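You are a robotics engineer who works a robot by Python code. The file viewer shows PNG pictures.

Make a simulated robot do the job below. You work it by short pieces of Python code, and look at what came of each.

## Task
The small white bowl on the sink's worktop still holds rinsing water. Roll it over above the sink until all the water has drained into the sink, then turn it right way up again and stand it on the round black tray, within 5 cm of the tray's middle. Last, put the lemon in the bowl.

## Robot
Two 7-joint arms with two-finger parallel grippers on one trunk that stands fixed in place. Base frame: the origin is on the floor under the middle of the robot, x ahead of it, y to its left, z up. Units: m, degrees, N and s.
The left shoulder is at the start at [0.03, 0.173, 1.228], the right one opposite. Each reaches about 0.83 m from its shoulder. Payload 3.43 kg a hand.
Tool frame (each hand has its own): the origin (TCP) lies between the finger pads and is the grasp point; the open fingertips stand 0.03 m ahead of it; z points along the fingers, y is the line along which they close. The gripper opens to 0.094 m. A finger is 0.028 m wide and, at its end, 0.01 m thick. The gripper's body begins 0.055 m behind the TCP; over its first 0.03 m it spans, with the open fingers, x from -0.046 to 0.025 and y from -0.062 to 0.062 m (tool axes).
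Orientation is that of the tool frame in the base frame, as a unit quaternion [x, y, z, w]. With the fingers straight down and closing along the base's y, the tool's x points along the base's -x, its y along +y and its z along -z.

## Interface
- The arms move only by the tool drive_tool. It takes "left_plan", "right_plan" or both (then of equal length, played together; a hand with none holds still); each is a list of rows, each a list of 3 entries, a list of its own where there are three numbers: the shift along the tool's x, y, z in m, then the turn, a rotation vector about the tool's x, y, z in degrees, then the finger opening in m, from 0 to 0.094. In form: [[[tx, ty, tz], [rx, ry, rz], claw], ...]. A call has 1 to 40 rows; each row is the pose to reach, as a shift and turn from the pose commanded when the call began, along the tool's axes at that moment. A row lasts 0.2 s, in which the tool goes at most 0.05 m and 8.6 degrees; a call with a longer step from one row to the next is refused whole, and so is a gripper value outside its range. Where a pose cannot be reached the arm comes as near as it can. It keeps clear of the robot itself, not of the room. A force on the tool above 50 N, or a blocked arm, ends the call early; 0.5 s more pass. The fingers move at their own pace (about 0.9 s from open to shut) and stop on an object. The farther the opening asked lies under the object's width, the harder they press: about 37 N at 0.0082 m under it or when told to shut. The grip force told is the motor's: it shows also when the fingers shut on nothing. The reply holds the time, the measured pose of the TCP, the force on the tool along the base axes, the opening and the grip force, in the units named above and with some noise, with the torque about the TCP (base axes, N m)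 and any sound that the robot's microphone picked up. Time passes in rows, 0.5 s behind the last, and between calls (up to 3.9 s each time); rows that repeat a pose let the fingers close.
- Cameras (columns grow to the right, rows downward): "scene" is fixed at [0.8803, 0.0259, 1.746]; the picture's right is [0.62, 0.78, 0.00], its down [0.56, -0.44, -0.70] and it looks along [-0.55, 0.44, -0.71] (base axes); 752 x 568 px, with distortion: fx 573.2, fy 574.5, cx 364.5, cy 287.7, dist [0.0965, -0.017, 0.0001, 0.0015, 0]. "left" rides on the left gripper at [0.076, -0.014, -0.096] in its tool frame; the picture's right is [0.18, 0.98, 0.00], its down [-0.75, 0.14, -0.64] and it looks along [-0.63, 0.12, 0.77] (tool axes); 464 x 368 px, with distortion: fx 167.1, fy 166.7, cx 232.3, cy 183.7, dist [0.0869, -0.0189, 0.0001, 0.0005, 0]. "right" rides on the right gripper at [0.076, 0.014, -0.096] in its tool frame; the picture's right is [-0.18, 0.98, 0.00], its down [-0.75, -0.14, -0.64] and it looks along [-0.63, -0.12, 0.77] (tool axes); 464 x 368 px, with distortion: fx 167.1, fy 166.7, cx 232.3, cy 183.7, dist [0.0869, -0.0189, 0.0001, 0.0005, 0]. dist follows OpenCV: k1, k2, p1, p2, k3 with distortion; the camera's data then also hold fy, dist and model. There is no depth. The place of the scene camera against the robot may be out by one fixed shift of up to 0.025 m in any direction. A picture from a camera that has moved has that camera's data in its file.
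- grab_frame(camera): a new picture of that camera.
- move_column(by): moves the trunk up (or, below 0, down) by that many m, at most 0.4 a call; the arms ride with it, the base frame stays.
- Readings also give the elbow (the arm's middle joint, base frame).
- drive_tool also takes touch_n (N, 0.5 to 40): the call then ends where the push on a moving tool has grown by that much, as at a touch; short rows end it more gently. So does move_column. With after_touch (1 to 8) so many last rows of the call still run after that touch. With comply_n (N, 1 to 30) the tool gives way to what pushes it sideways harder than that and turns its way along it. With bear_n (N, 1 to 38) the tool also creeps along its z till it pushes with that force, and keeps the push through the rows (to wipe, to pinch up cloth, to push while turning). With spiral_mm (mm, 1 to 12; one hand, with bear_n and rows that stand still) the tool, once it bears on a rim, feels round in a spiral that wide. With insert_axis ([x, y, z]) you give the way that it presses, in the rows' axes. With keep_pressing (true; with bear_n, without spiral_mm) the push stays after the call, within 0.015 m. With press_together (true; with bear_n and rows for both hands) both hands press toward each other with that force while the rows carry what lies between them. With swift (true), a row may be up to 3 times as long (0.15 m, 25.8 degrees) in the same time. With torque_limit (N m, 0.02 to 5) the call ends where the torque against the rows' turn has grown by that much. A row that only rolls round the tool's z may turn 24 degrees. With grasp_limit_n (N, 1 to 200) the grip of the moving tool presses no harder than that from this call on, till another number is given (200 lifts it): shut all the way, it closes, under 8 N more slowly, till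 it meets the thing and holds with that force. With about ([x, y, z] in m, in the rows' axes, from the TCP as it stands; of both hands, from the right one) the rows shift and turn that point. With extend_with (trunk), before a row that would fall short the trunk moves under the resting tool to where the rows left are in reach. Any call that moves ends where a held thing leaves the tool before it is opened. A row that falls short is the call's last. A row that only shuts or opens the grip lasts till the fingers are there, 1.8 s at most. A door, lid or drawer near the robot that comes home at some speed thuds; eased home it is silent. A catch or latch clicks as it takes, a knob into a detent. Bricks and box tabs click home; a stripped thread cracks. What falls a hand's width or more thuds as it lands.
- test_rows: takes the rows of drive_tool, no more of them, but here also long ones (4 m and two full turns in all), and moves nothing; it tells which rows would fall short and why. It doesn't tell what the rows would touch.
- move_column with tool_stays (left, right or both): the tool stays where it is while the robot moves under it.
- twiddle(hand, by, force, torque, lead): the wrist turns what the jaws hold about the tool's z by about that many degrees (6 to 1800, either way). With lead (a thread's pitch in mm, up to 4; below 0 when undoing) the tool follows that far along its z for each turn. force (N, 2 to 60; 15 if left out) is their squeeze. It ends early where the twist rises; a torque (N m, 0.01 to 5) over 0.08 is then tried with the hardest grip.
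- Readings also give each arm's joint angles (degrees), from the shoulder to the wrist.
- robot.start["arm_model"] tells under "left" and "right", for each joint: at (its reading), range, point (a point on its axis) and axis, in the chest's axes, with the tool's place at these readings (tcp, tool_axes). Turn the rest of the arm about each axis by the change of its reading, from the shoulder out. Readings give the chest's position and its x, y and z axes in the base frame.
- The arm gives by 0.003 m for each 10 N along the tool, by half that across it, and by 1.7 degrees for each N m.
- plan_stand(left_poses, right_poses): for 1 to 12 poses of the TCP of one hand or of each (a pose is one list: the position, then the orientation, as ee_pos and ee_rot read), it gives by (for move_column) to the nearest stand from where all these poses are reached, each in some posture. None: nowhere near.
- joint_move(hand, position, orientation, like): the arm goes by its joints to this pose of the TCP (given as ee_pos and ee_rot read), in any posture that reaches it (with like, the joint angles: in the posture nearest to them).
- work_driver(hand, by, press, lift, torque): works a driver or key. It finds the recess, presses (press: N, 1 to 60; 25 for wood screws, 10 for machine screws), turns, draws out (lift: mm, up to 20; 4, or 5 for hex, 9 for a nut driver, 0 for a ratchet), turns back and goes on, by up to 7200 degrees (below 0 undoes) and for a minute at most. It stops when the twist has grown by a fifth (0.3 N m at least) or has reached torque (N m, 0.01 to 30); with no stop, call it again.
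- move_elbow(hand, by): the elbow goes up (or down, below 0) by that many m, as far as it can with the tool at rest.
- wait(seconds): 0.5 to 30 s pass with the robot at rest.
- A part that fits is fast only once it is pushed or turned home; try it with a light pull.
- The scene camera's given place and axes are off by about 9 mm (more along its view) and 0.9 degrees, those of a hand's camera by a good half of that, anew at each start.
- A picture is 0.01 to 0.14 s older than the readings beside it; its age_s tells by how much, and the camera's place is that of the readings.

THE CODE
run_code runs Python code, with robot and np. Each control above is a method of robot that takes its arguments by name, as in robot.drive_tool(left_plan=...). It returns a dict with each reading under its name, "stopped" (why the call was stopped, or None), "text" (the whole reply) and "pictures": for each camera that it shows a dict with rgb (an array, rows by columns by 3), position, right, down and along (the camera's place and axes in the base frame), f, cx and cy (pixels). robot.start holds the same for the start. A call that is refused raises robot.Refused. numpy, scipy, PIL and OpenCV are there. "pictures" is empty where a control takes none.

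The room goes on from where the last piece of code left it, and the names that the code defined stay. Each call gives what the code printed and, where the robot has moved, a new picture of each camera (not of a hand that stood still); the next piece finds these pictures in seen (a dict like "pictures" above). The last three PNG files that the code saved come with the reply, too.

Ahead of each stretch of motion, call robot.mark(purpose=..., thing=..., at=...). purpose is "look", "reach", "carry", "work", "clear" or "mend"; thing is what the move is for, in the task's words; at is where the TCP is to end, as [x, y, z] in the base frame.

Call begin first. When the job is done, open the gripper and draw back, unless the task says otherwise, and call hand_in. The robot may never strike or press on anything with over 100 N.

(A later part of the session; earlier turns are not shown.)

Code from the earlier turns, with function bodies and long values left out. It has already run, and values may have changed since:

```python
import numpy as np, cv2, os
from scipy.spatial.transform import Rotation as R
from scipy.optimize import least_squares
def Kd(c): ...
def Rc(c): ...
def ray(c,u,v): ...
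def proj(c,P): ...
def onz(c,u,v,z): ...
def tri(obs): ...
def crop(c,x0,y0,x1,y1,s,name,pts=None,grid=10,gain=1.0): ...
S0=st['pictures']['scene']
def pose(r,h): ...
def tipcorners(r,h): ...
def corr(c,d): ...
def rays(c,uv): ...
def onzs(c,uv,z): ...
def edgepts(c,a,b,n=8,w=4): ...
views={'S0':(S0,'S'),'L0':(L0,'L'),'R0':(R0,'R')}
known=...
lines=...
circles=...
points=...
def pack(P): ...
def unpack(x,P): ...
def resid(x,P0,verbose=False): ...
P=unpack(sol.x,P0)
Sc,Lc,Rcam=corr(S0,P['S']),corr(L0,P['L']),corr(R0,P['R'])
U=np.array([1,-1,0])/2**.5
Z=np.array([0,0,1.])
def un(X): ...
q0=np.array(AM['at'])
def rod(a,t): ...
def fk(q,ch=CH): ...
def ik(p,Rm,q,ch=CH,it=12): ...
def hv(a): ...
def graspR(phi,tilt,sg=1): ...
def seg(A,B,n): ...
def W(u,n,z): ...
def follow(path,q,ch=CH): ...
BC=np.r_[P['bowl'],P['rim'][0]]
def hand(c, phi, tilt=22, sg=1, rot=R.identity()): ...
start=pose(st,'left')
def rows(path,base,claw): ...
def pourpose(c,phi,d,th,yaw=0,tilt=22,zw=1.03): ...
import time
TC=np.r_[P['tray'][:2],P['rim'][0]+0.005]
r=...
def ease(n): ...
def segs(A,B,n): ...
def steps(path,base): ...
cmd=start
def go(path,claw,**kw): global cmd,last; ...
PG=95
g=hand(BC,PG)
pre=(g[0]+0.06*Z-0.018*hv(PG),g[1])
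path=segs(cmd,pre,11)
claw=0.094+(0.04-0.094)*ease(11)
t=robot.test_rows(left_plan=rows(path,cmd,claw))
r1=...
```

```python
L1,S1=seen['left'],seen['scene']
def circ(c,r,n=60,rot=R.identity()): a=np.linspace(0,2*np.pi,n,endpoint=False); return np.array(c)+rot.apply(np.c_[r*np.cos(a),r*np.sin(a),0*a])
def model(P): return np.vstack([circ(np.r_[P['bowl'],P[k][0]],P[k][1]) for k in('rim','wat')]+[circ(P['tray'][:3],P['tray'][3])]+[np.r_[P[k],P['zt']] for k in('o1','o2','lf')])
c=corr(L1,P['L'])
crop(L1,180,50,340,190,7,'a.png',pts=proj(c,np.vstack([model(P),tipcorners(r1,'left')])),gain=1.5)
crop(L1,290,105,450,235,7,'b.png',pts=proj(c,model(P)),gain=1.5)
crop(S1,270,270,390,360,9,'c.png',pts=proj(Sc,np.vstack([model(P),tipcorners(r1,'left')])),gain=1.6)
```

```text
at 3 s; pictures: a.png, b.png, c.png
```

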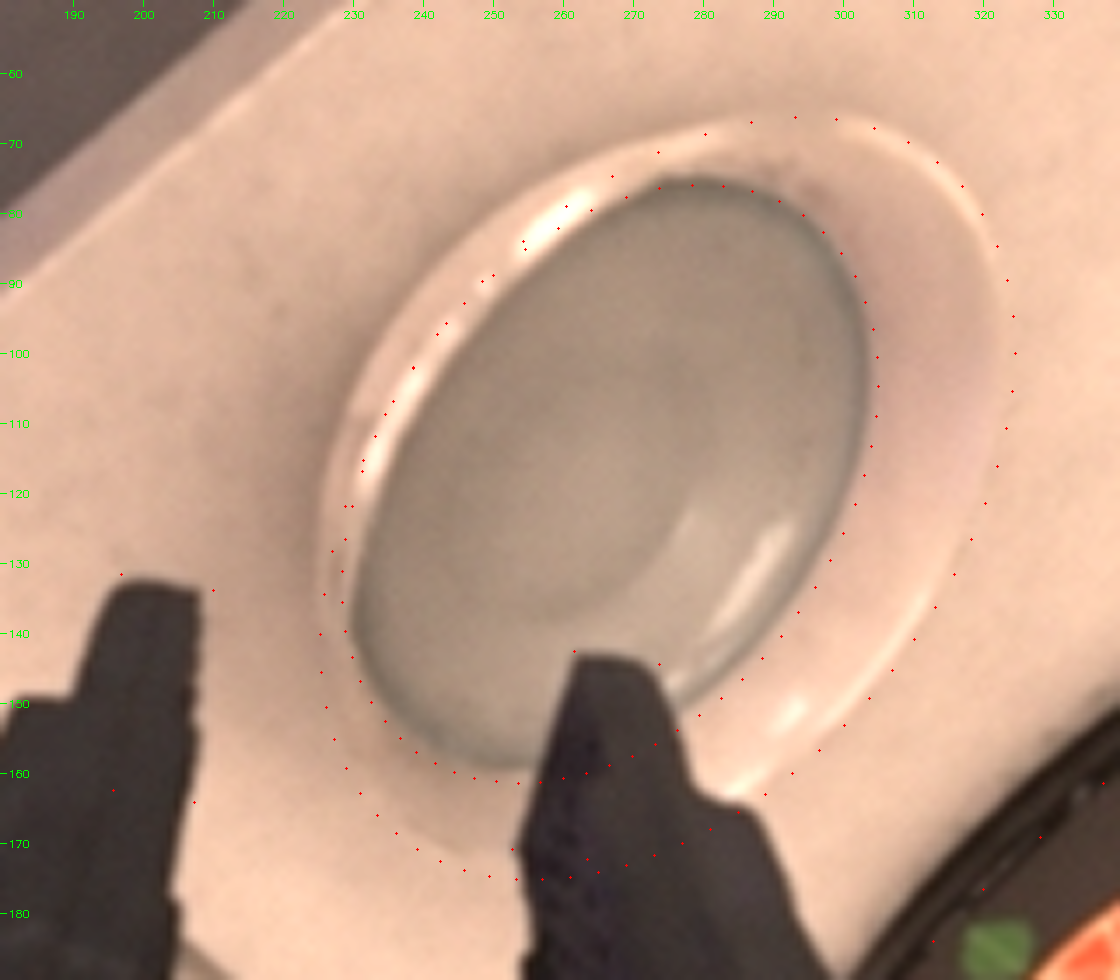

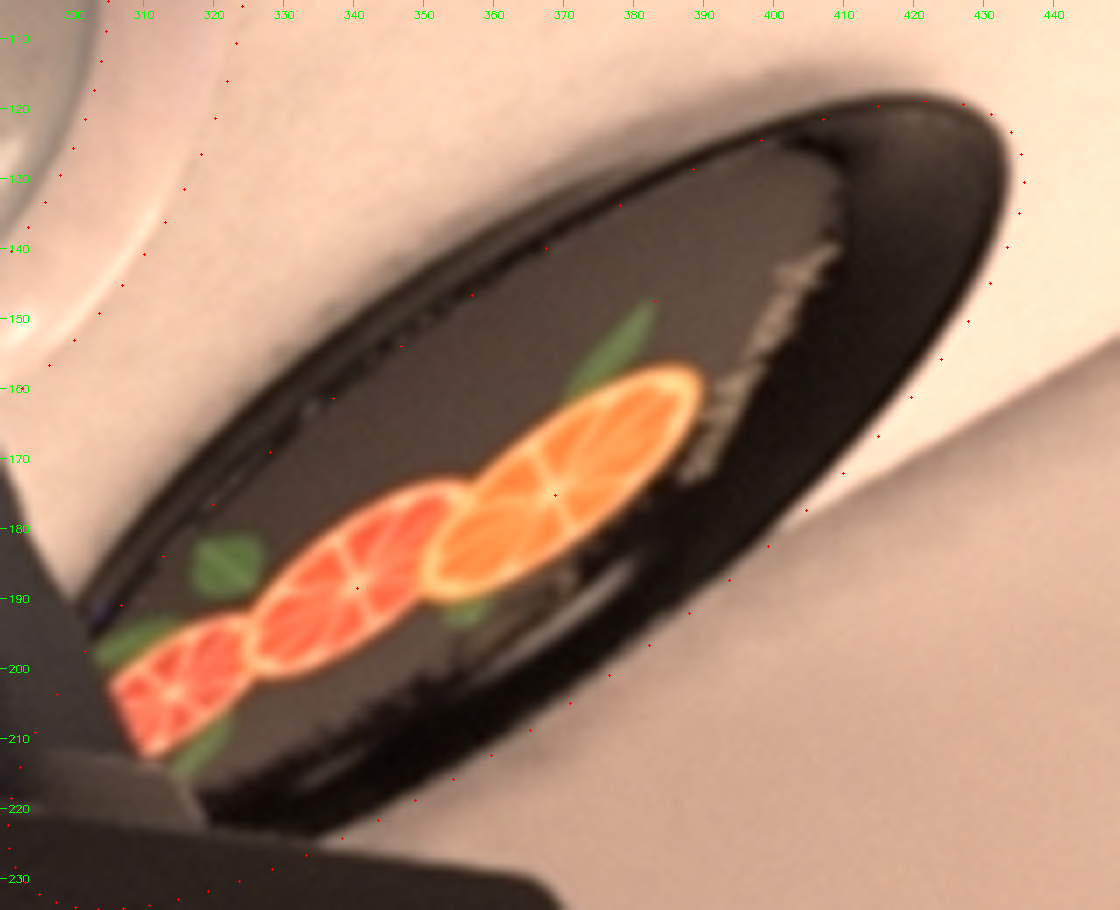

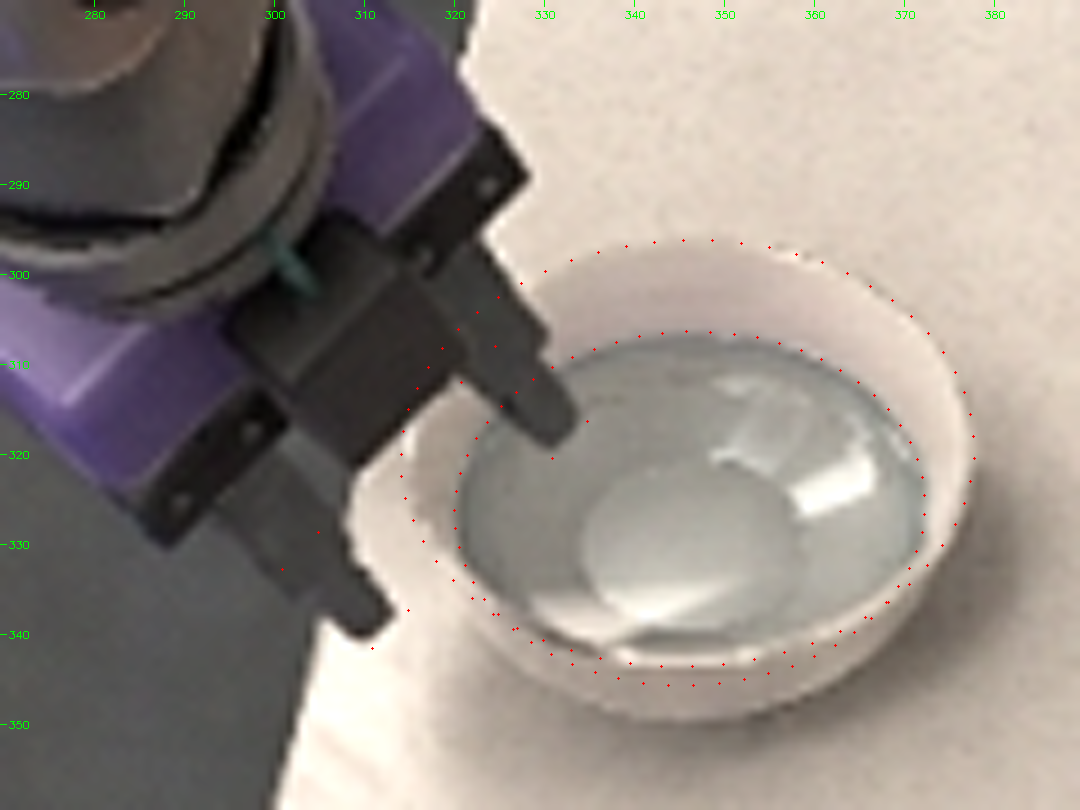

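```python
views['L1']=(L1,'L');t1=tipcorners(r1,'left')
known+=[('S0',t1[0],(313.7,337.3)),('S0',t1[4],(330.8,319.8))]
circles+=[('L1','rim',np.array([(231,115),(238,101),(254,83),(263,76),(280,68.7),(300,66),(313,71.5),(320.5,81),(323.3,98),(320,117),(312.3,135),(303,148.8),(288,162),(248,171.5)])),
 ('L1','wat',np.array([(278,74.7),(290,77),(299,85),(303.8,101),(301.5,119),(291,139.5),(279,150.5),(253,159.3),(240,156),(232,147)])),
 ('L1','tray',np.array([(418,117.7),(430,121.5),(433.6,130),(429,146),(408,174),(380,196.5),(340,221)]))]
points+=[('L1','o1',(368.4,174.2)),('L1','o2',(340.6,187.8)),('L1','lf',(383.2,147))]
lines+=[('L1','front',np.array([(181,92.3),(203,72.3),(227,51)])),('L1','back',np.array([(405,178),(425,166.5),(449,153)]))]
P0={k:v for k,v in P.items()}
sol=least_squares(resid,pack(P0),args=(P0,),x_scale=0.01,loss='soft_l1')
P=unpack(sol.x,P0)
sd=unpack(np.sqrt(np.diag(np.linalg.inv(sol.jac.T@sol.jac))),P0)
for k in P: print(k,np.round(P[k],4),np.round(sd[k],4))
print(np.sqrt(np.mean(sol.fun**2)))
Sc=corr(S0,P['S']);c=corr(L1,P['L'])
# outer silhouette rays -> r(z) upper bounds
zs=P['rim'][0]-np.arange(0,0.05,0.005)
for cam,uv in [(Sc,(345,349.6)),(Sc,(360,346.5)),(Sc,(330,345)),(Sc,(369,339.5)),(c,(262,73.8)),(c,(248,82)),(c,(235,95.5)),(c,(228,108)),(c,(225.2,122))]:
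    print(uv,[round(1000*np.linalg.norm(onz(cam,*uv,z)[:2]-P['bowl']),1) for z in zs])
```

```text
S [-0.0153  0.0093 -0.0264  0.0081 -0.0068 -0.0069] [0.0027 0.0024 0.0018 0.0024 0.0027 0.0025]
L [-0.0014  0.0033  0.0066 -0.0013 -0.0031  0.0042] [0.0005 0.0006 0.0009 0.002  0.0021 0.0028]
R [-0.0051  0.0026 -0.004  -0.001   0.004  -0.0024] [0.0007 0.0008 0.0012 0.0044 0.0034 0.0039]
z0 [0.9069] [0.0012]
ang [-0.7835] [0.0031]
front [0.4279] [0.0008]
back [1.0511] [0.0018]
end [-0.7485] [0.0042]
sl [0.0325] [0.0022]
sf [0.5193] [0.0012]
bowl [0.2974 0.4183] [0.0006 0.0006]
rim [0.953 0.06 ] [0.0008 0.0003]
wat [0.9347 0.0499] [0.001  0.0004]
bot [0.9213 0.0236] [0.0013 0.0005]
tray [0.4378 0.7598 0.9317 0.1815] [0.0012 0.0016 0.0013 0.0006]
zt [0.9107] [0.0012]
o1 [0.4054 0.8117] [0.0014 0.0017]
o2 [0.4463 0.7402] [0.0013 0.0016]
lf [0.3263 0.7601] [0.0013 0.0016]
drain [0.7541 0.3377 0.7473] [0.0139 0.0072 0.0177]
plug [0.7678 0.6062 0.9294] [0.0024 0.0057 0.0071]
0.8002912495534663
(345, 349.6) [np.float64(73.5), np.float64(69.4), np.float64(65.4), np.float64(61.3), np.float64(57.3), np.float64(53.2), np.float64(49.2), np.float64(45.1), np.float64(41.1), np.float64(37.1)]
(360, 346.5) [np.float64(71.6), np.float64(67.8), np.float64(64.1), np.float64(60.4), np.float64(56.7), np.float64(53.1), np.float64(49.6), np.float64(46.2), np.float64(42.8), np.float64(39.7)]
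(330, 345) [np.float64(68.5), np.float64(64.9), np.float64(61.4), np.float64(57.9), np.float64(54.6), np.float64(51.4), np.float64(48.3), np.float64(45.4), np.float64(42.6), np.float64(40.1)]
(369, 339.5) [np.float64(66.2), np.float64(63.1), np.float64(60.1), np.float64(57.4), np.float64(54.8), np.float64(52.4), np.float64(50.2), np.float64(48.3), np.float64(46.7), np.float64(45.5)]
(262, 73.8) [np.float64(62.0), np.float64(59.8), np.float64(57.7), np.float64(55.7), np.float64(53.8), np.float64(51.9), np.float64(50.3), np.float64(48.7), np.float64(47.3), np.float64(46.1)]
(248, 82) [np.float64(64.4), np.float64(61.9), np.float64(59.4), np.float64(57.0), np.float64(54.6), np.float64(52.2), np.float64(49.8), np.float64(47.5), np.float64(45.3), np.float64(43.1)]
(235, 95.5) [np.float64(65.9), np.float64(63.3), np.float64(60.7), np.float64(58.1), np.float64(55.4), np.float64(52.8), np.float64(50.2), np.float64(47.6), np.float64(45.0), np.float64(42.4)]
(228, 108) [np.float64(65.9), np.float64(63.3), np.float64(60.7), np.float64(58.2), np.float64(55.7), np.float64(53.2), np.float64(50.7), np.float64(48.2), np.float64(45.7), np.float64(43.3)]
(225.2, 122) [np.float64(63.4), np.float64(61.0), np.float64(58.7), np.float64(56.4), np.float64(54.2), np.float64(52.0), np.float64(49.9), np.float64(47.9), np.float64(46.0), np.float64(44.2)]
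at 3 s; pictures: none, as the robot has not moved
```

```python
BC=np.r_[P['bowl'],P['rim'][0]];z0=P['z0'][0]
def hand(c,phi,tilt=22,sg=1,rot=R.identity()):
    return c+rot.apply(-0.0600*hv(phi)+0.004*Z), rot*graspR(phi,tilt,sg)
g=hand(BC,PG)
path=segs(cmd,g,7);claw=list(0.04+(0.03-0.04)*ease(7))
path+=[g,g,g];claw+=[0.03,0.0,0.0]
robot.mark(purpose='reach',thing='small white bowl',at=g[0].tolist())
r2=go(path,claw)
```

```text
clock: 5.3
left_ee_pos: [0.3037, 0.3582, 0.9579]
left_ee_rot: [-0.042, 0.981, 0.19, -0.008]
left_ft_force: [-0.4, -0.3, 0.0]
left_mean force: [0.01, 0.12, 0.09]
left_torque: [0.01, 0.0, 0.01]
left_grip_width: 0.0074
left_grip_force: 37.0
left_joint angles: [15.2, 35.1, -10.9, 133.4, -97.3, 32.9, 75.8]
left_elbow: [0.2346, 0.3152, 1.4379]
right_ee_pos: [0.4283, 0.0261, 1.2811]
right_ee_rot: [0.001, 1.0, 0.0, 0.0]
right_ft_force: [0.4, -0.2, -0.4]
right_mean force: [-0.19, 0.21, 0.04]
right_torque: [0.02, 0.01, -0.03]
right_grip_width: 0.0942
right_grip_force: 0.2
right_joint angles: [-42.4, 31.5, -11.5, 81.9, -11.1, 78.2, 35.4]
right_elbow: [0.1812, -0.143, 1.5119]
left joints allow a turn about the tool's z of: [320.0, -100.0]
trunk travel left (down, up): [-0.345, 0.065]
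chest position: [-0.0002, 0.0007, 1.2287]
chest axes: [[1.0, 0.0, 0.0], [0.0, 1.0, 0.0], [0.0, 0.0, 1.0]]
err [ 0.0011 -0.0004  0.0009] [-0.08 -0.02 -0.1 ]
at 6 s; pictures: scene, left
```

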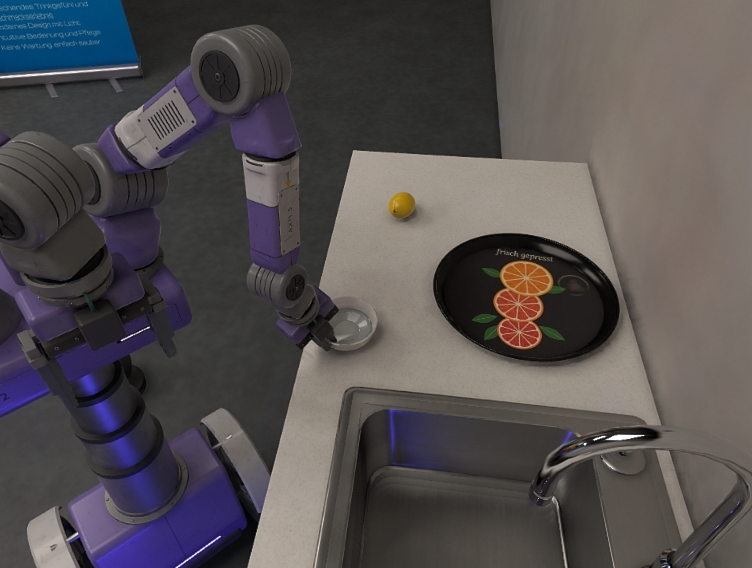

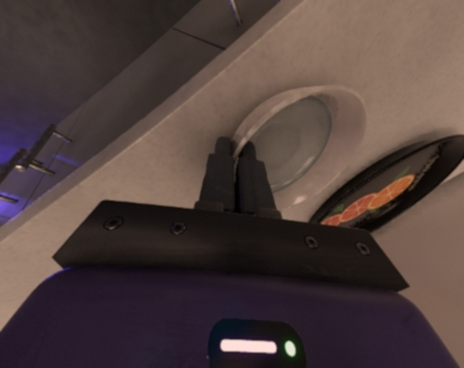

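```python
L2,S2=seen['left'],seen['scene']
crop(L2,190,60,390,230,6,'a.png',pts=proj(corr(L2,P['L']),model(P)),gain=1.8)
crop(S2,280,280,400,370,9,'c.png',pts=proj(Sc,model(P)),gain=1.5)
def bez(ps,s):
    ps=[np.array(p,float) for p in ps]
    while len(ps)>1: ps=[a+(b-a)*s for a,b in zip(ps,ps[1:])]
    return ps[0]
def curve(A,mids,B,n,rs=lambda s:s):
    rv=(B[1]*A[1].inv()).as_rotvec()
    return [(bez([A[0]]+mids+[B[0]],s),R.from_rotvec(rv*rs(s))*A[1]) for s in ease(n)]
sm=lambda s:(lambda t:t*t*(3-2*t))(np.clip(s,0,1))
CP=W(0.215,0.675,1.025)
over=hand(CP,45)
carry=curve(cmd,[cmd[0]+0.09*Z,over[0]-0.15*hv(-5)+0.005*Z],over,24,sm)
roll=[pourpose(CP,45,90,t) for t in range(10,161,10)]
print(steps(carry,cmd),robot.test_rows(left_plan=rows(carry+roll,cmd,0))['text'])
Q,E=follow(carry+roll,np.array(r2['left_joint angles']))
for k in range(1,40,2):
    p,r=(carry+roll)[k];f=fk(Q[k]);print(k,np.round(Q[k]),round(E[k],3),un(p),'cam',un(p+r.apply([.1,-.014,-.096])),'wr',np.round(f[2][5],2),'el',np.round(f[2][3],2))
```

```text
(np.float64(0.023202142510023692), np.float64(4.6524043930005075)) every row is in reach
1 [ 15.  34. -11. 134. -97.  33.  75.] 0.0 [-0.039  0.468  0.962] cam [-0.066  0.36   1.046] wr [0.31 0.28 1.15] el [0.23 0.32 1.44]
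3 [ 14.  32. -11. 134. -93.  33.  71.] 0.0 [-0.037  0.468  0.975] cam [-0.066  0.361  1.059] wr [0.31 0.28 1.17] el [0.22 0.31 1.45]
5 [ 13.  29. -10. 134. -89.  34.  65.] 0.0 [-0.03   0.471  0.992] cam [-0.063  0.365  1.076] wr [0.31 0.28 1.18] el [0.21 0.31 1.46]
7 [ 11.  27.  -9. 134. -86.  35.  57.] 0.0 [-0.014  0.478  1.008] cam [-0.056  0.375  1.092] wr [0.32 0.27 1.2 ] el [0.2  0.3  1.47]
9 [ 10.  26.  -7. 131. -83.  35.  49.] 0.0 [0.011 0.489 1.021] cam [-0.044  0.392  1.105] wr [0.34 0.26 1.21] el [0.2  0.3  1.47]
11 [  9.  27.  -5. 127. -81.  35.  38.] 0.0 [0.045 0.505 1.029] cam [-0.025  0.418  1.112] wr [0.36 0.25 1.22] el [0.21 0.3  1.47]
13 [  9.  30.  -2. 120. -78.  35.  27.] 0.0 [0.084 0.526 1.032] cam [1.000e-03 4.510e-01 1.116e+00] wr [0.39 0.25 1.22] el [0.22 0.29 1.46]
15 [  9.  34.   0. 112. -74.  36.  16.] 0.0 [0.124 0.549 1.033] cam [0.032 0.486 1.116] wr [0.43 0.24 1.22] el [0.24 0.29 1.45]
17 [ 10.  39.   3. 103. -70.  37.   6.] 0.0 [0.16  0.573 1.032] cam [0.063 0.519 1.115] wr [0.47 0.23 1.22] el [0.26 0.29 1.43]
19 [ 11.  44.   6.  94. -67.  40.  -2.] 0.0 [0.189 0.594 1.03 ] cam [0.09  0.544 1.114] wr [0.5  0.23 1.22] el [0.27 0.29 1.41]
21 [ 11.  47.   7.  88. -64.  42.  -6.] 0.0 [0.208 0.609 1.029] cam [0.108 0.56  1.113] wr [0.52 0.23 1.22] el [0.29 0.28 1.39]
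23 [ 11.  49.   7.  85. -63.  43.  -8.] 0.0 [0.215 0.615 1.029] cam [0.115 0.566 1.113] wr [0.53 0.23 1.22] el [0.29 0.28 1.39]
25 [ 17.  43.   6.  96. -69.  18.   3.] 0.0 [0.214 0.615 1.029] cam [0.091 0.566 1.073] wr [0.49 0.28 1.21] el [0.26 0.31 1.41]
27 [  2.  44. -25. 103. -64. -23.  12.] 0.0 [0.212 0.615 1.028] cam [0.082 0.566 1.028] wr [0.44 0.32 1.17] el [0.28 0.27 1.42]
29 [ 10.  48. -23. 105. -55. -48.   6.] 0.0 [0.212 0.615 1.027] cam [0.089 0.566 0.982] wr [0.41 0.35 1.12] el [0.29 0.3  1.39]
31 [ 20.  55. -17. 102. -55. -69.   6.] 0.0 [0.211 0.615 1.03 ] cam [0.111 0.566 0.946] wr [0.4  0.36 1.06] el [0.29 0.33 1.34]
33 [ 26.  59. -10.  99. -55. -85.   9.] 0.0 [0.211 0.615 1.066] cam [0.146 0.566 0.953] wr [0.4  0.36 1.03] el [0.29 0.35 1.31]
35 [ 31.  60.  -0.  97. -54. -96.  12.] 0.0 [0.212 0.615 1.125] cam [0.189 0.566 0.997] wr [0.41 0.35 1.03] el [0.28 0.36 1.3 ]
37 [  34.   63.   11.   92.  -53. -106.   16.] 0.0 [0.212 0.615 1.176] cam [0.235 0.566 1.047] wr [0.44 0.32 1.03] el [0.29 0.37 1.28]
39 [  36.   71.   25.   84.  -54. -112.   18.] 0.001 [0.214 0.615 1.209] cam [0.279 0.566 1.096] wr [0.49 0.28 1.03] el [0.29 0.36 1.24]
at 6 s; pictures: scene, a.png, c.png
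```

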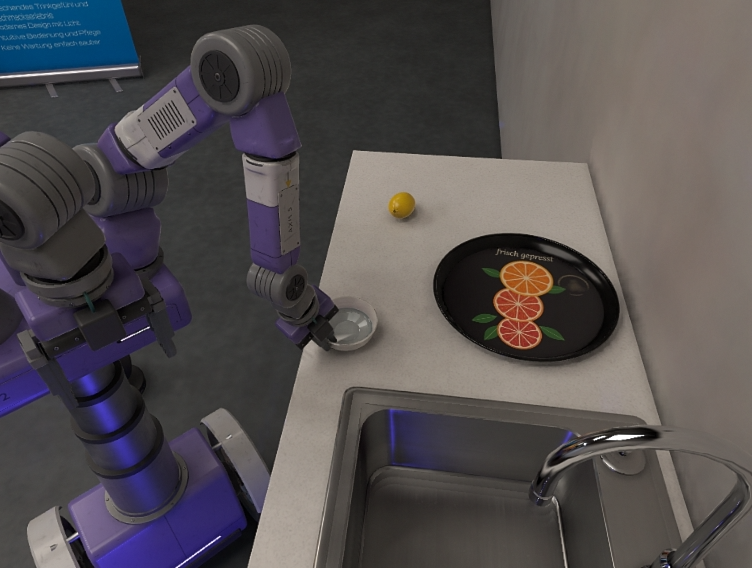

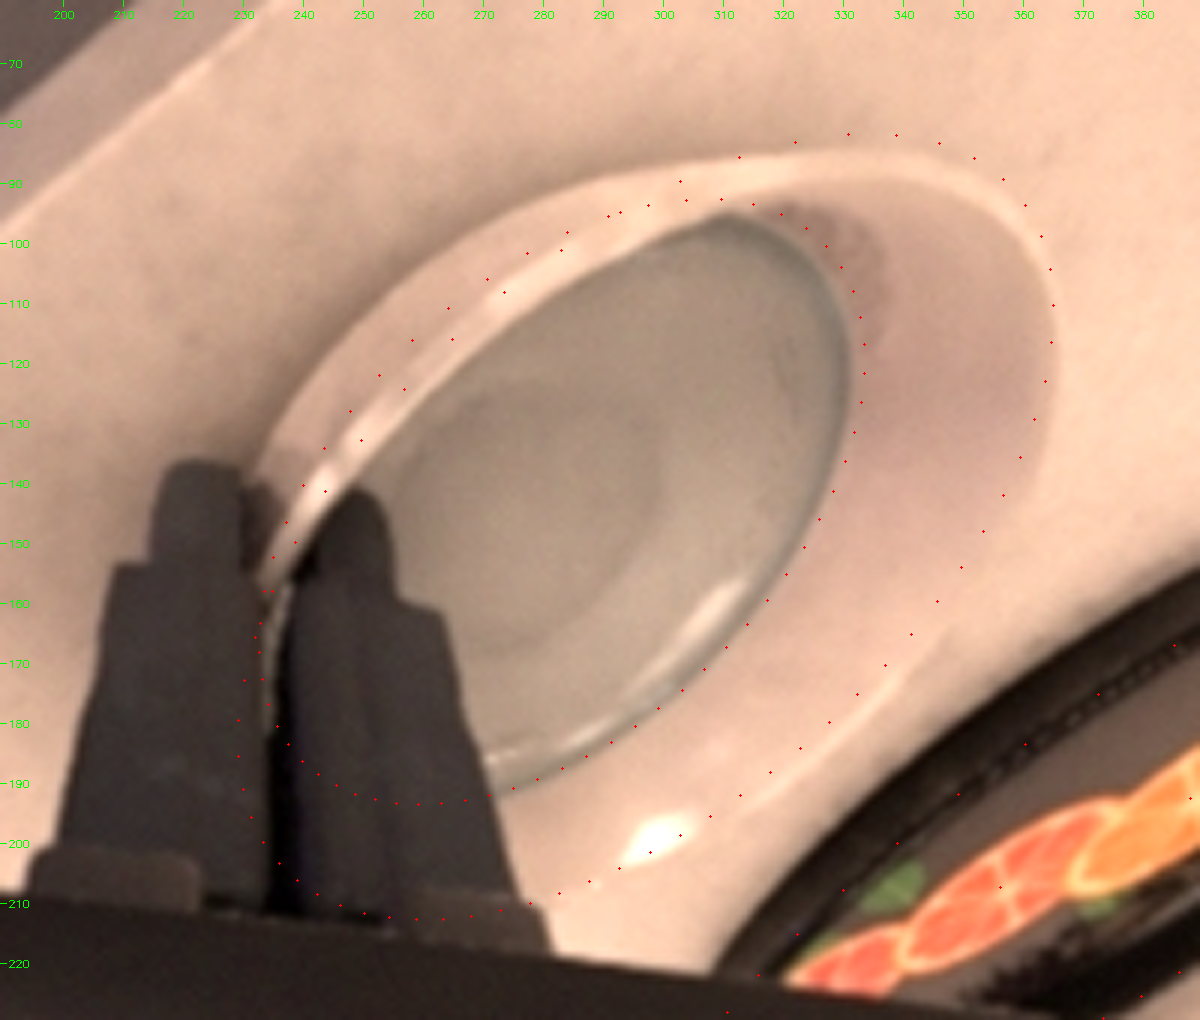

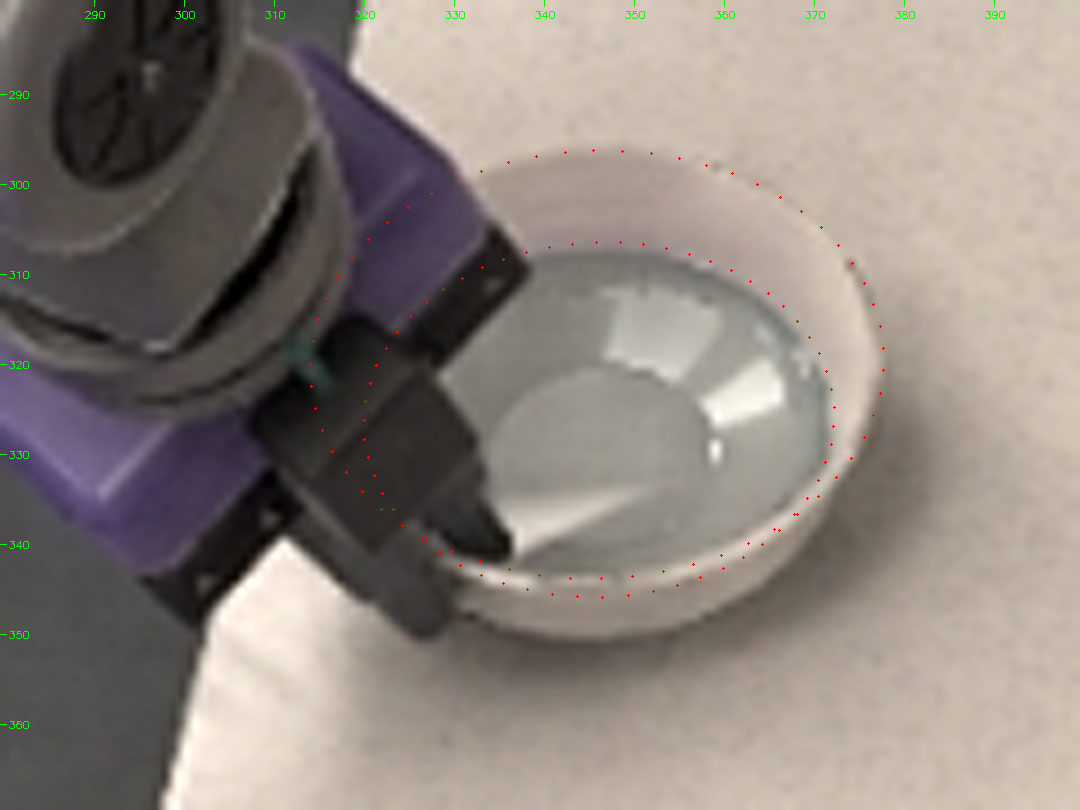

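```python
LIP=W(0.18,0.685,0.975)
def pourpose2(th):
    rot=R.from_rotvec(np.cross(Z,-U)*np.radians(th))
    c=LIP+rot.apply(0.06*U)+U*0.07*sm((th-60)/100)
    p,r=hand(c,45,22,1,rot)
    wz=(p+r.apply([0,0,-0.205]))[2];cz=(p+r.apply([.1,-.014,-.096]))[2]
    lift=0.012*np.log(1+np.exp((1.02-wz)/0.012)+np.exp((0.958-cz)/0.012))
    return p+lift*Z,r
over=pourpose2(0)
robot.mark(purpose='carry',thing='small white bowl',at=over[0].tolist())
up=(cmd[0]+0.04*Z,cmd[1])
r3=go(segs(cmd,up,6),0)
```

```text
clock: 7.5
left_ee_pos: [0.3019, 0.3586, 0.9972]
left_ee_rot: [-0.042, 0.98, 0.192, -0.009]
left_ft_force: [-0.1, 0.5, -1.9]
left_torque: [-0.15, -0.02, 0.03]
left_grip_width: 0.0073
left_grip_force: 36.8
left_joint angles: [13.3, 27.3, -10.3, 135.4, -87.4, 34.7, 65.2]
left_elbow: [0.2009, 0.3113, 1.4684]
right_ee_pos: [0.4284, 0.0262, 1.2811]
right_ee_rot: [0.001, 1.0, 0.0, 0.0]
right_ft_force: [0.6, 0.4, -0.2]
right_torque: [-0.02, 0.0, 0.01]
right_grip_width: 0.0942
right_grip_force: 0.0
right_joint angles: [-42.4, 31.5, -11.5, 81.9, -11.1, 78.2, 35.4]
right_elbow: [0.1812, -0.143, 1.5119]
left joints allow a turn about the tool's z of: [230.0, -100.0]
trunk travel left (down, up): [-0.345, 0.065]
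chest position: [-0.0001, 0.0008, 1.2287]
chest axes: [[1.0, 0.0, -0.0001], [0.0, 1.0, -0.0001], [0.0001, 0.0001, 1.0]]
err [-0.0007  0.      0.0002] [ 0.17  0.1  -0.08]
at 8 s; pictures: scene, left
```

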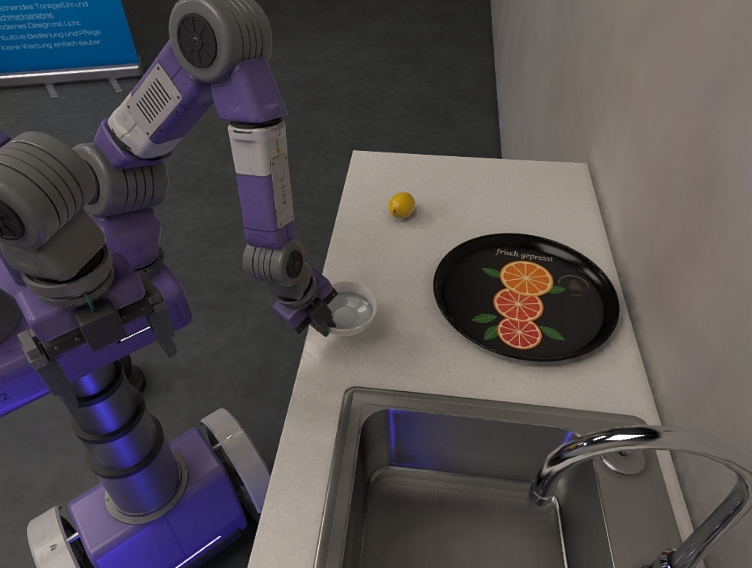

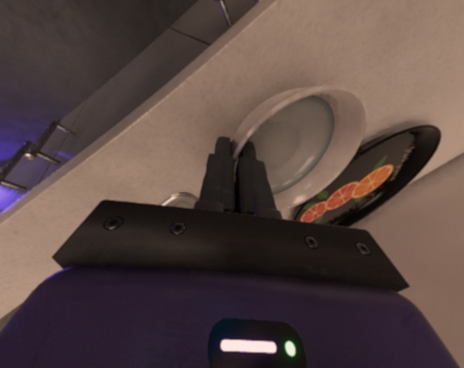

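```python
L3=seen['left']
mid=(cmd[0]+over[0])/2;mid[2]=1.04
carry=curve(cmd,[mid],over,20)
roll=[pourpose2(t) for t in range(10,171,10)]
t=robot.test_rows(left_plan=rows(carry+roll,cmd,0));print(steps(carry,cmd),t['text'])
for th in range(0,181,15):
    p,r=pourpose2(th);print(th,un(p),'cam',un(p+r.apply([.1,-.014,-.096])),'wr',un(p+r.apply([0,0,-.205])))
t=robot.test_rows(left_plan=rows(carry+roll[:14],cmd,0))
if 'every row is in reach' in t['text']:
    robot.mark(purpose='carry',thing='small white bowl',at=over[0].tolist())
    r4=go(carry,0)
```

```text
(np.float64(0.024062757378824084), np.float64(3.737500000000006)) every row is in reach
0 [0.24  0.625 0.979] cam [0.14  0.576 1.063] wr [0.24  0.548 1.169]
15 [0.237 0.625 0.994] cam [0.119 0.576 1.049] wr [0.188 0.548 1.178]
30 [0.23  0.625 1.008] cam [0.101 0.576 1.031] wr [0.135 0.548 1.173]
45 [0.22  0.625 1.02 ] cam [0.09  0.576 1.009] wr [0.085 0.548 1.155]
60 [0.207 0.625 1.03 ] cam [0.084 0.576 0.986] wr [0.042 0.548 1.125]
75 [0.196 0.625 1.042] cam [0.089 0.576 0.967] wr [0.012 0.548 1.091]
90 [0.191 0.625 1.06 ] cam [0.107 0.576 0.96 ] wr [1.00e-03 5.48e-01 1.06e+00]
105 [0.19  0.625 1.082] cam [0.135 0.576 0.963] wr [0.007 0.548 1.033]
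120 [0.192 0.625 1.116] cam [0.169 0.576 0.988] wr [0.027 0.548 1.021]
135 [0.194 0.625 1.154] cam [0.205 0.576 1.025] wr [0.059 0.548 1.02 ]
150 [0.194 0.625 1.185] cam [0.239 0.576 1.062] wr [0.099 0.548 1.02 ]
165 [0.191 0.625 1.204] cam [0.266 0.576 1.097] wr [0.142 0.548 1.02 ]
180 [0.19  0.625 1.21 ] cam [0.29  0.576 1.126] wr [0.19  0.548 1.02 ]
clock: 12.2
left_ee_pos: [0.611, 0.2715, 0.9775]
left_ee_rot: [0.377, 0.906, 0.177, 0.074]
left_ft_force: [-1.0, 0.5, -3.0]
left_torque: [-0.11, 0.11, -0.01]
left_grip_width: 0.0073
left_grip_force: 37.5
left_joint angles: [12.3, 58.2, 9.3, 76.6, -67.1, 43.1, -6.1]
left_elbow: [0.3161, 0.2747, 1.3389]
right_ee_pos: [0.4286, 0.0262, 1.281]
right_ee_rot: [0.001, 1.0, 0.0, 0.0]
right_ft_force: [0.3, 0.3, 0.2]
right_torque: [0.04, 0.02, 0.01]
right_grip_width: 0.0942
right_grip_force: 0.0
right_joint angles: [-42.4, 31.5, -11.5, 81.9, -11.1, 78.2, 35.4]
right_elbow: [0.1812, -0.143, 1.5119]
left joints allow a turn about the tool's z of: [170.0, -240.0]
trunk travel left (down, up): [-0.345, 0.065]
chest position: [0.0, 0.0008, 1.2285]
chest axes: [[1.0, 0.0, -0.0002], [0.0, 1.0, -0.0001], [0.0002, 0.0001, 1.0]]
err [-0.0006 -0.0007 -0.0015] [ 0.06 -0.11 -0.19]
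at 12 s; pictures: scene, left
```

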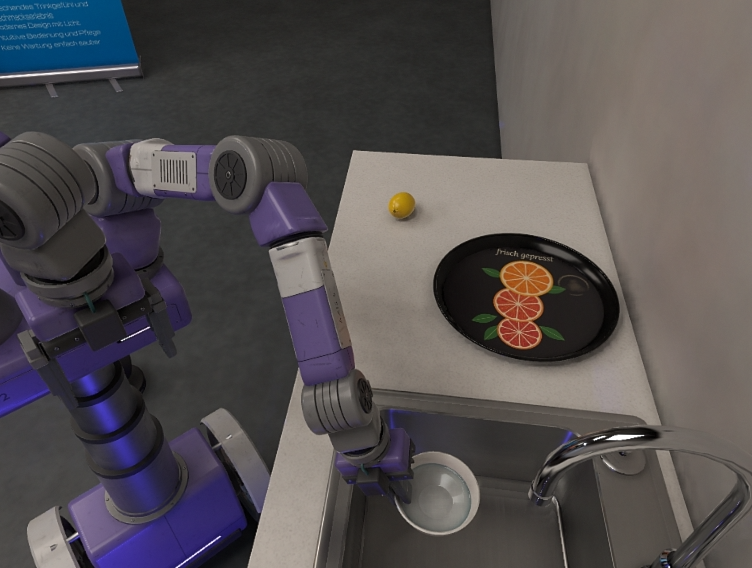

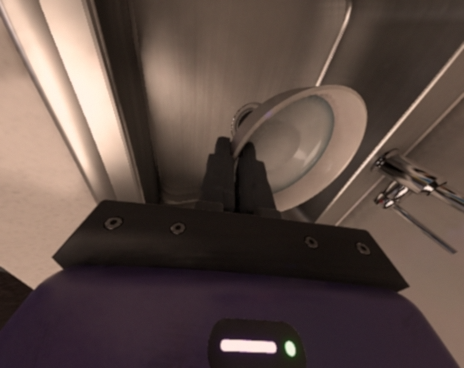

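```python
L4=seen['left']
for uv in [(224,95),(232,108),(236,86),(247,103)]:
    o,r=ray(Sc,*uv);X=o+r*(0.339-o[1])/r[1];print(np.round(start[1].inv().apply(X-start[0]),3))
crop(S0,210,65,290,135,10,'a.png',gain=2.2,pts=proj(Sc,[start[0]+start[1].apply([x,-.014,-.096]) for x in(.076,.1,.12,.14)]))
th1=np.cumsum([1.5,3,4,4,3.5]+[2.8]*16+[3.5,4,4.5,5,5,5,5,4,3,1.5]);print(th1[-1],len(th1))
p1=[pourpose2(t) for t in th1]
print(steps(p1,cmd),robot.test_rows(left_plan=rows(p1+[pourpose2(t) for t in(115,130,145,160)],cmd,0))['text'])
```

```text
[ 0.128 -0.016 -0.095]
[ 0.108 -0.016 -0.083]
[ 0.081 -0.016 -0.127]
[ 0.055 -0.016 -0.113]
101.29999999999998 31
(np.float64(0.006743159471856586), np.float64(5.000000000000015)) every row is in reach
at 12 s; pictures: scene, a.png
```

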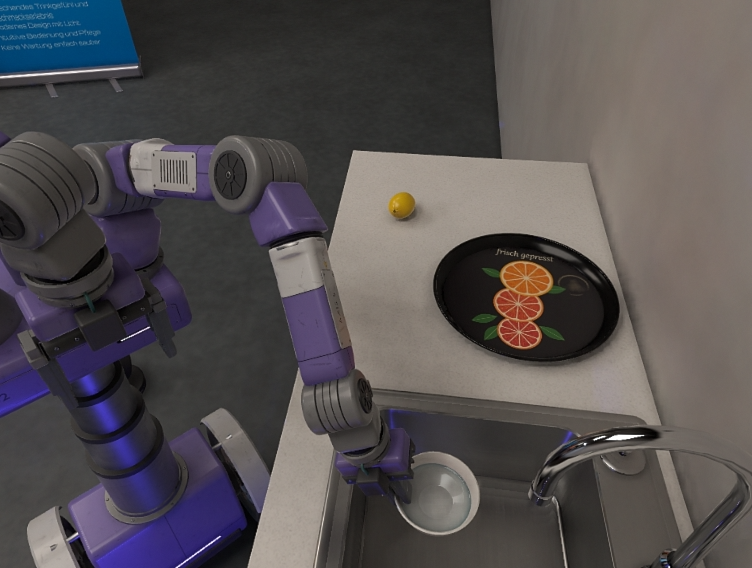

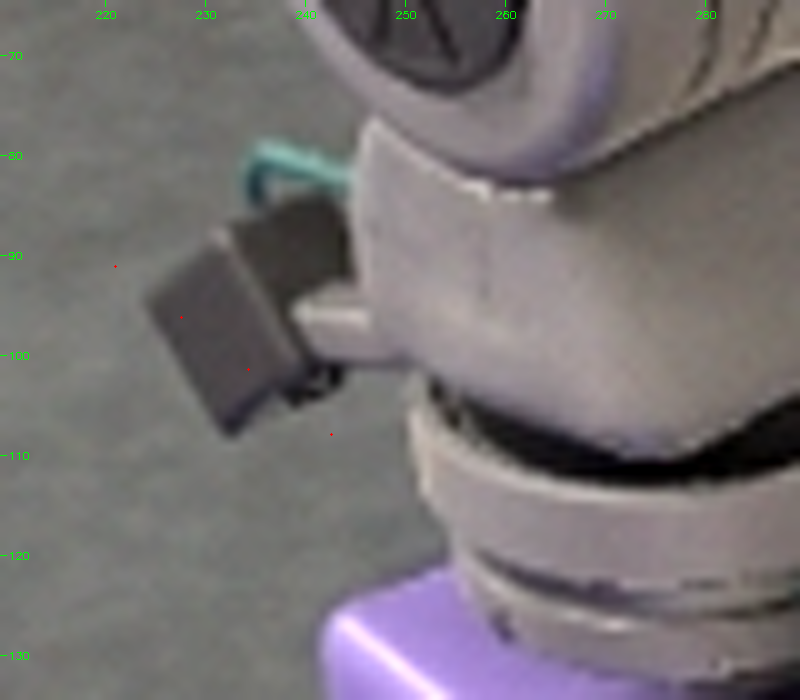

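```python
robot.mark(purpose='work',thing='small white bowl',at=p1[-1][0].tolist())
r5=go(p1,0)
```

```text
clock: 18.8
left_ee_pos: [0.5754, 0.307, 1.0755]
left_ee_rot: [0.103, 0.632, -0.178, 0.747]
left_ft_force: [-0.3, 0.2, -2.1]
left_torque: [-0.04, 0.1, 0.03]
left_grip_width: 0.0074
left_grip_force: 36.5
left_joint angles: [30.2, 56.8, -8.0, 98.6, -58.4, -84.9, 10.4]
left_elbow: [0.2745, 0.3647, 1.3151]
right_ee_pos: [0.4285, 0.0263, 1.2811]
right_ee_rot: [0.001, 1.0, 0.0, 0.0]
right_ft_force: [-0.7, 0.4, 0.7]
right_torque: [0.04, 0.0, 0.01]
right_grip_width: 0.0942
right_grip_force: 0.1
right_joint angles: [-42.4, 31.5, -11.5, 81.9, -11.1, 78.2, 35.4]
right_elbow: [0.1812, -0.143, 1.5119]
left joints allow a turn about the tool's z of: [260.0, -170.0]
trunk travel left (down, up): [-0.345, 0.065]
chest position: [-0.0001, 0.0008, 1.2288]
chest axes: [[1.0, 0.0, -0.0001], [0.0, 1.0, -0.0001], [0.0001, 0.0001, 1.0]]
err [-0.0011 -0.0004 -0.0003] [ 0.17  0.06 -0.03]
at 19 s; pictures: scene, left
```

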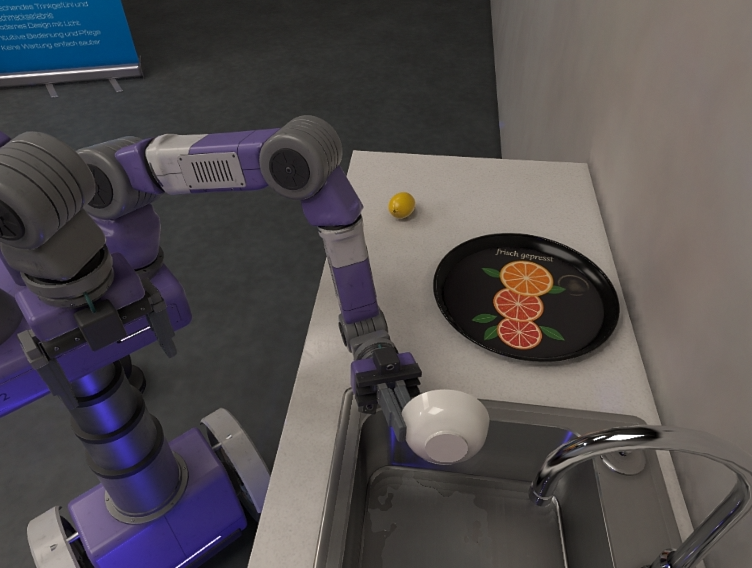

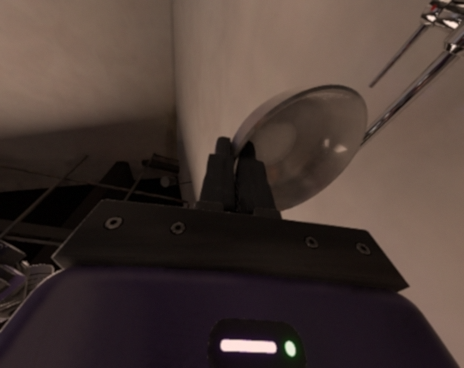

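```python
TH=155
th2=th1[-1]+(TH-th1[-1])*ease(11)
p2=[pourpose2(t) for t in th2]+[pourpose2(TH)]*7
t=robot.test_rows(left_plan=rows(p2,cmd,0));print(steps(p2,cmd),t['text'])
if 'every row is in reach' in t['text']:
    robot.mark(purpose='work',thing='small white bowl',at=p2[-1][0].tolist())
    r6=go(p2,0)
```

```text
(np.float64(0.018765299884417917), np.float64(7.302554470323045)) every row is in reach
clock: 22.4
left_ee_pos: [0.578, 0.3061, 1.1917]
left_ee_rot: [-0.091, 0.27, -0.329, 0.901]
left_ft_force: [-0.3, -0.5, -1.2]
left_mean force: [-0.06, 0.17, -1.86]
left_torque: [-0.08, 0.09, -0.02]
left_grip_width: 0.0069
left_grip_force: 36.7
left_joint angles: [43.8, 71.0, 28.8, 85.9, -62.0, -106.1, 16.8]
left_elbow: [0.2697, 0.3907, 1.2274]
right_ee_pos: [0.4285, 0.0262, 1.2811]
right_ee_rot: [0.001, 1.0, 0.0, 0.0]
right_ft_force: [-0.3, 0.1, 1.8]
right_mean force: [0.24, -0.02, -0.05]
right_torque: [0.02, -0.02, -0.02]
right_grip_width: 0.0942
right_grip_force: 0.1
right_joint angles: [-42.4, 31.5, -11.5, 81.9, -11.1, 78.2, 35.4]
right_elbow: [0.1812, -0.143, 1.5119]
left joints allow a turn about the tool's z of: [190.0, -160.0]
trunk travel left (down, up): [-0.345, 0.065]
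chest position: [-0.0001, 0.0008, 1.2288]
chest axes: [[1.0, 0.0, -0.0001], [0.0, 1.0, -0.0001], [0.0001, 0.0001, 1.0]]
err [-0.0007  0.0009 -0.0006] [ 0.06  0.26 -0.07]
at 22 s; pictures: scene, left
```

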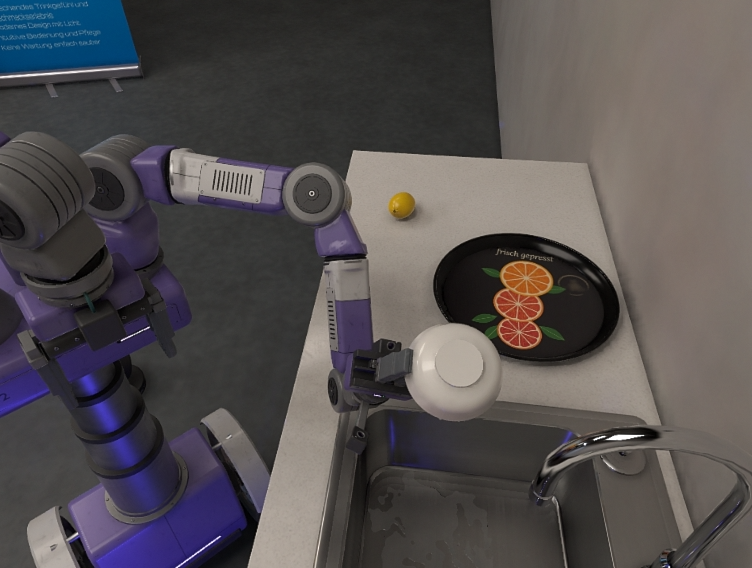

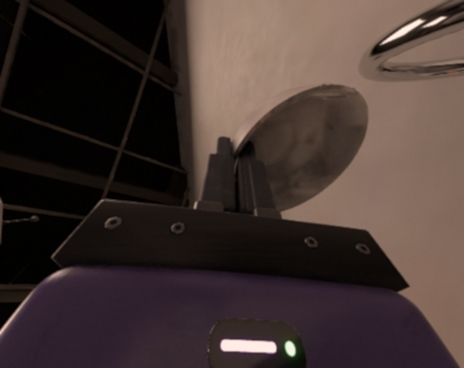

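```python
def backpose(th):
    p,r=pourpose2(th)
    s=sm(1-th/TH)
    pe=hand(W(0.18,0.685,1.05),45)[0]; ps=pourpose2(TH)[0]
    return ps+(pe-ps)*s, r
d=np.array([2,4.5,7]+[8]*16+[7,4.5,2]);thb=TH-np.cumsum(d)*TH/d.sum()
p3=[backpose(t) for t in thb]
TC=np.r_[P['tray'][:2],P['rim'][0]+P['zt'][0]-z0]
PT=62
t=robot.test_rows(left_plan=rows(p3+[hand(TC+0.07*Z,PT),hand(TC,PT)],cmd,0));print(steps(p3,cmd),t['text'])
print(min((p+r.apply([0,0,-.205]))[2] for p,r in p3),min((p+r.apply([.11,-.014,-.096]))[2] for p,r in p3))
if 'every row is in reach' in t['text']:
    robot.mark(purpose='work',thing='small white bowl',at=p3[-1][0].tolist())
    r7=go(p3,0)
```

```text
(np.float64(0.010716526269999159), np.float64(8.000000000000021)) every row is in reach
1.0228406415547295 1.029328617455149
clock: 27.3
left_ee_pos: [0.5689, 0.3153, 1.053]
left_ee_rot: [0.378, 0.906, 0.177, 0.073]
left_ft_force: [0.1, 0.2, -1.9]
left_torque: [-0.08, 0.01, -0.01]
left_grip_width: 0.0066
left_grip_force: 37.3
left_joint angles: [-29.0, 62.6, -65.4, 88.8, -139.8, -33.0, 97.0]
left_elbow: [0.3016, 0.112, 1.3916]
right_ee_pos: [0.4285, 0.0262, 1.2811]
right_ee_rot: [0.001, 1.0, 0.0, 0.0]
right_ft_force: [-0.3, -0.6, -0.2]
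right_torque: [-0.01, 0.0, 0.01]
right_grip_width: 0.0942
right_grip_force: 0.1
right_joint angles: [-42.4, 31.5, -11.5, 81.9, -11.1, 78.1, 35.4]
right_elbow: [0.1812, -0.143, 1.5119]
left joints allow a turn about the tool's z of: [280.0, 0.0]
trunk travel left (down, up): [-0.345, 0.065]
chest position: [-0.0001, 0.0008, 1.2289]
chest axes: [[1.0, 0.0, -0.0001], [0.0, 1.0, -0.0001], [0.0001, 0.0001, 1.0]]
err [-0.0003  0.0006 -0.001 ] [ 0.11  0.01 -0.28]
at 27 s; pictures: scene, left
```

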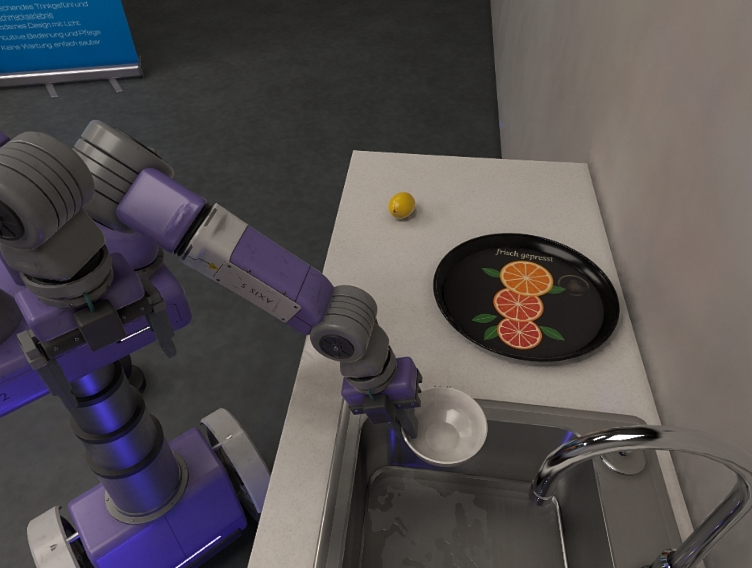

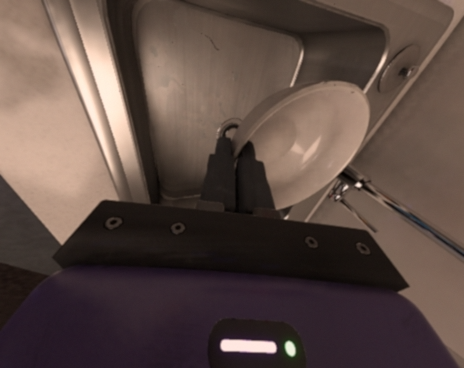

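```python
L7,S7=seen['left'],seen['scene']
p7,q7=pose(r7,'left')
cT=g[1].inv().apply(BC-g[0]);RT=g[1].inv()
rimW=circ(p7+q7.apply(cT),0.06,rot=q7*RT)
crop(L7,190,60,390,230,6,'a.png',pts=proj(corr(L7,P['L']),rimW),gain=1.8)
crop(S7,380,370,510,480,9,'c.png',pts=proj(Sc,rimW),gain=1.5)
crop(L4,190,60,390,230,6,'b.png',pts=proj(corr(L7,P['L']),rimW),gain=1.8)
```

```text
at 27 s; pictures: a.png, c.png, b.png
```

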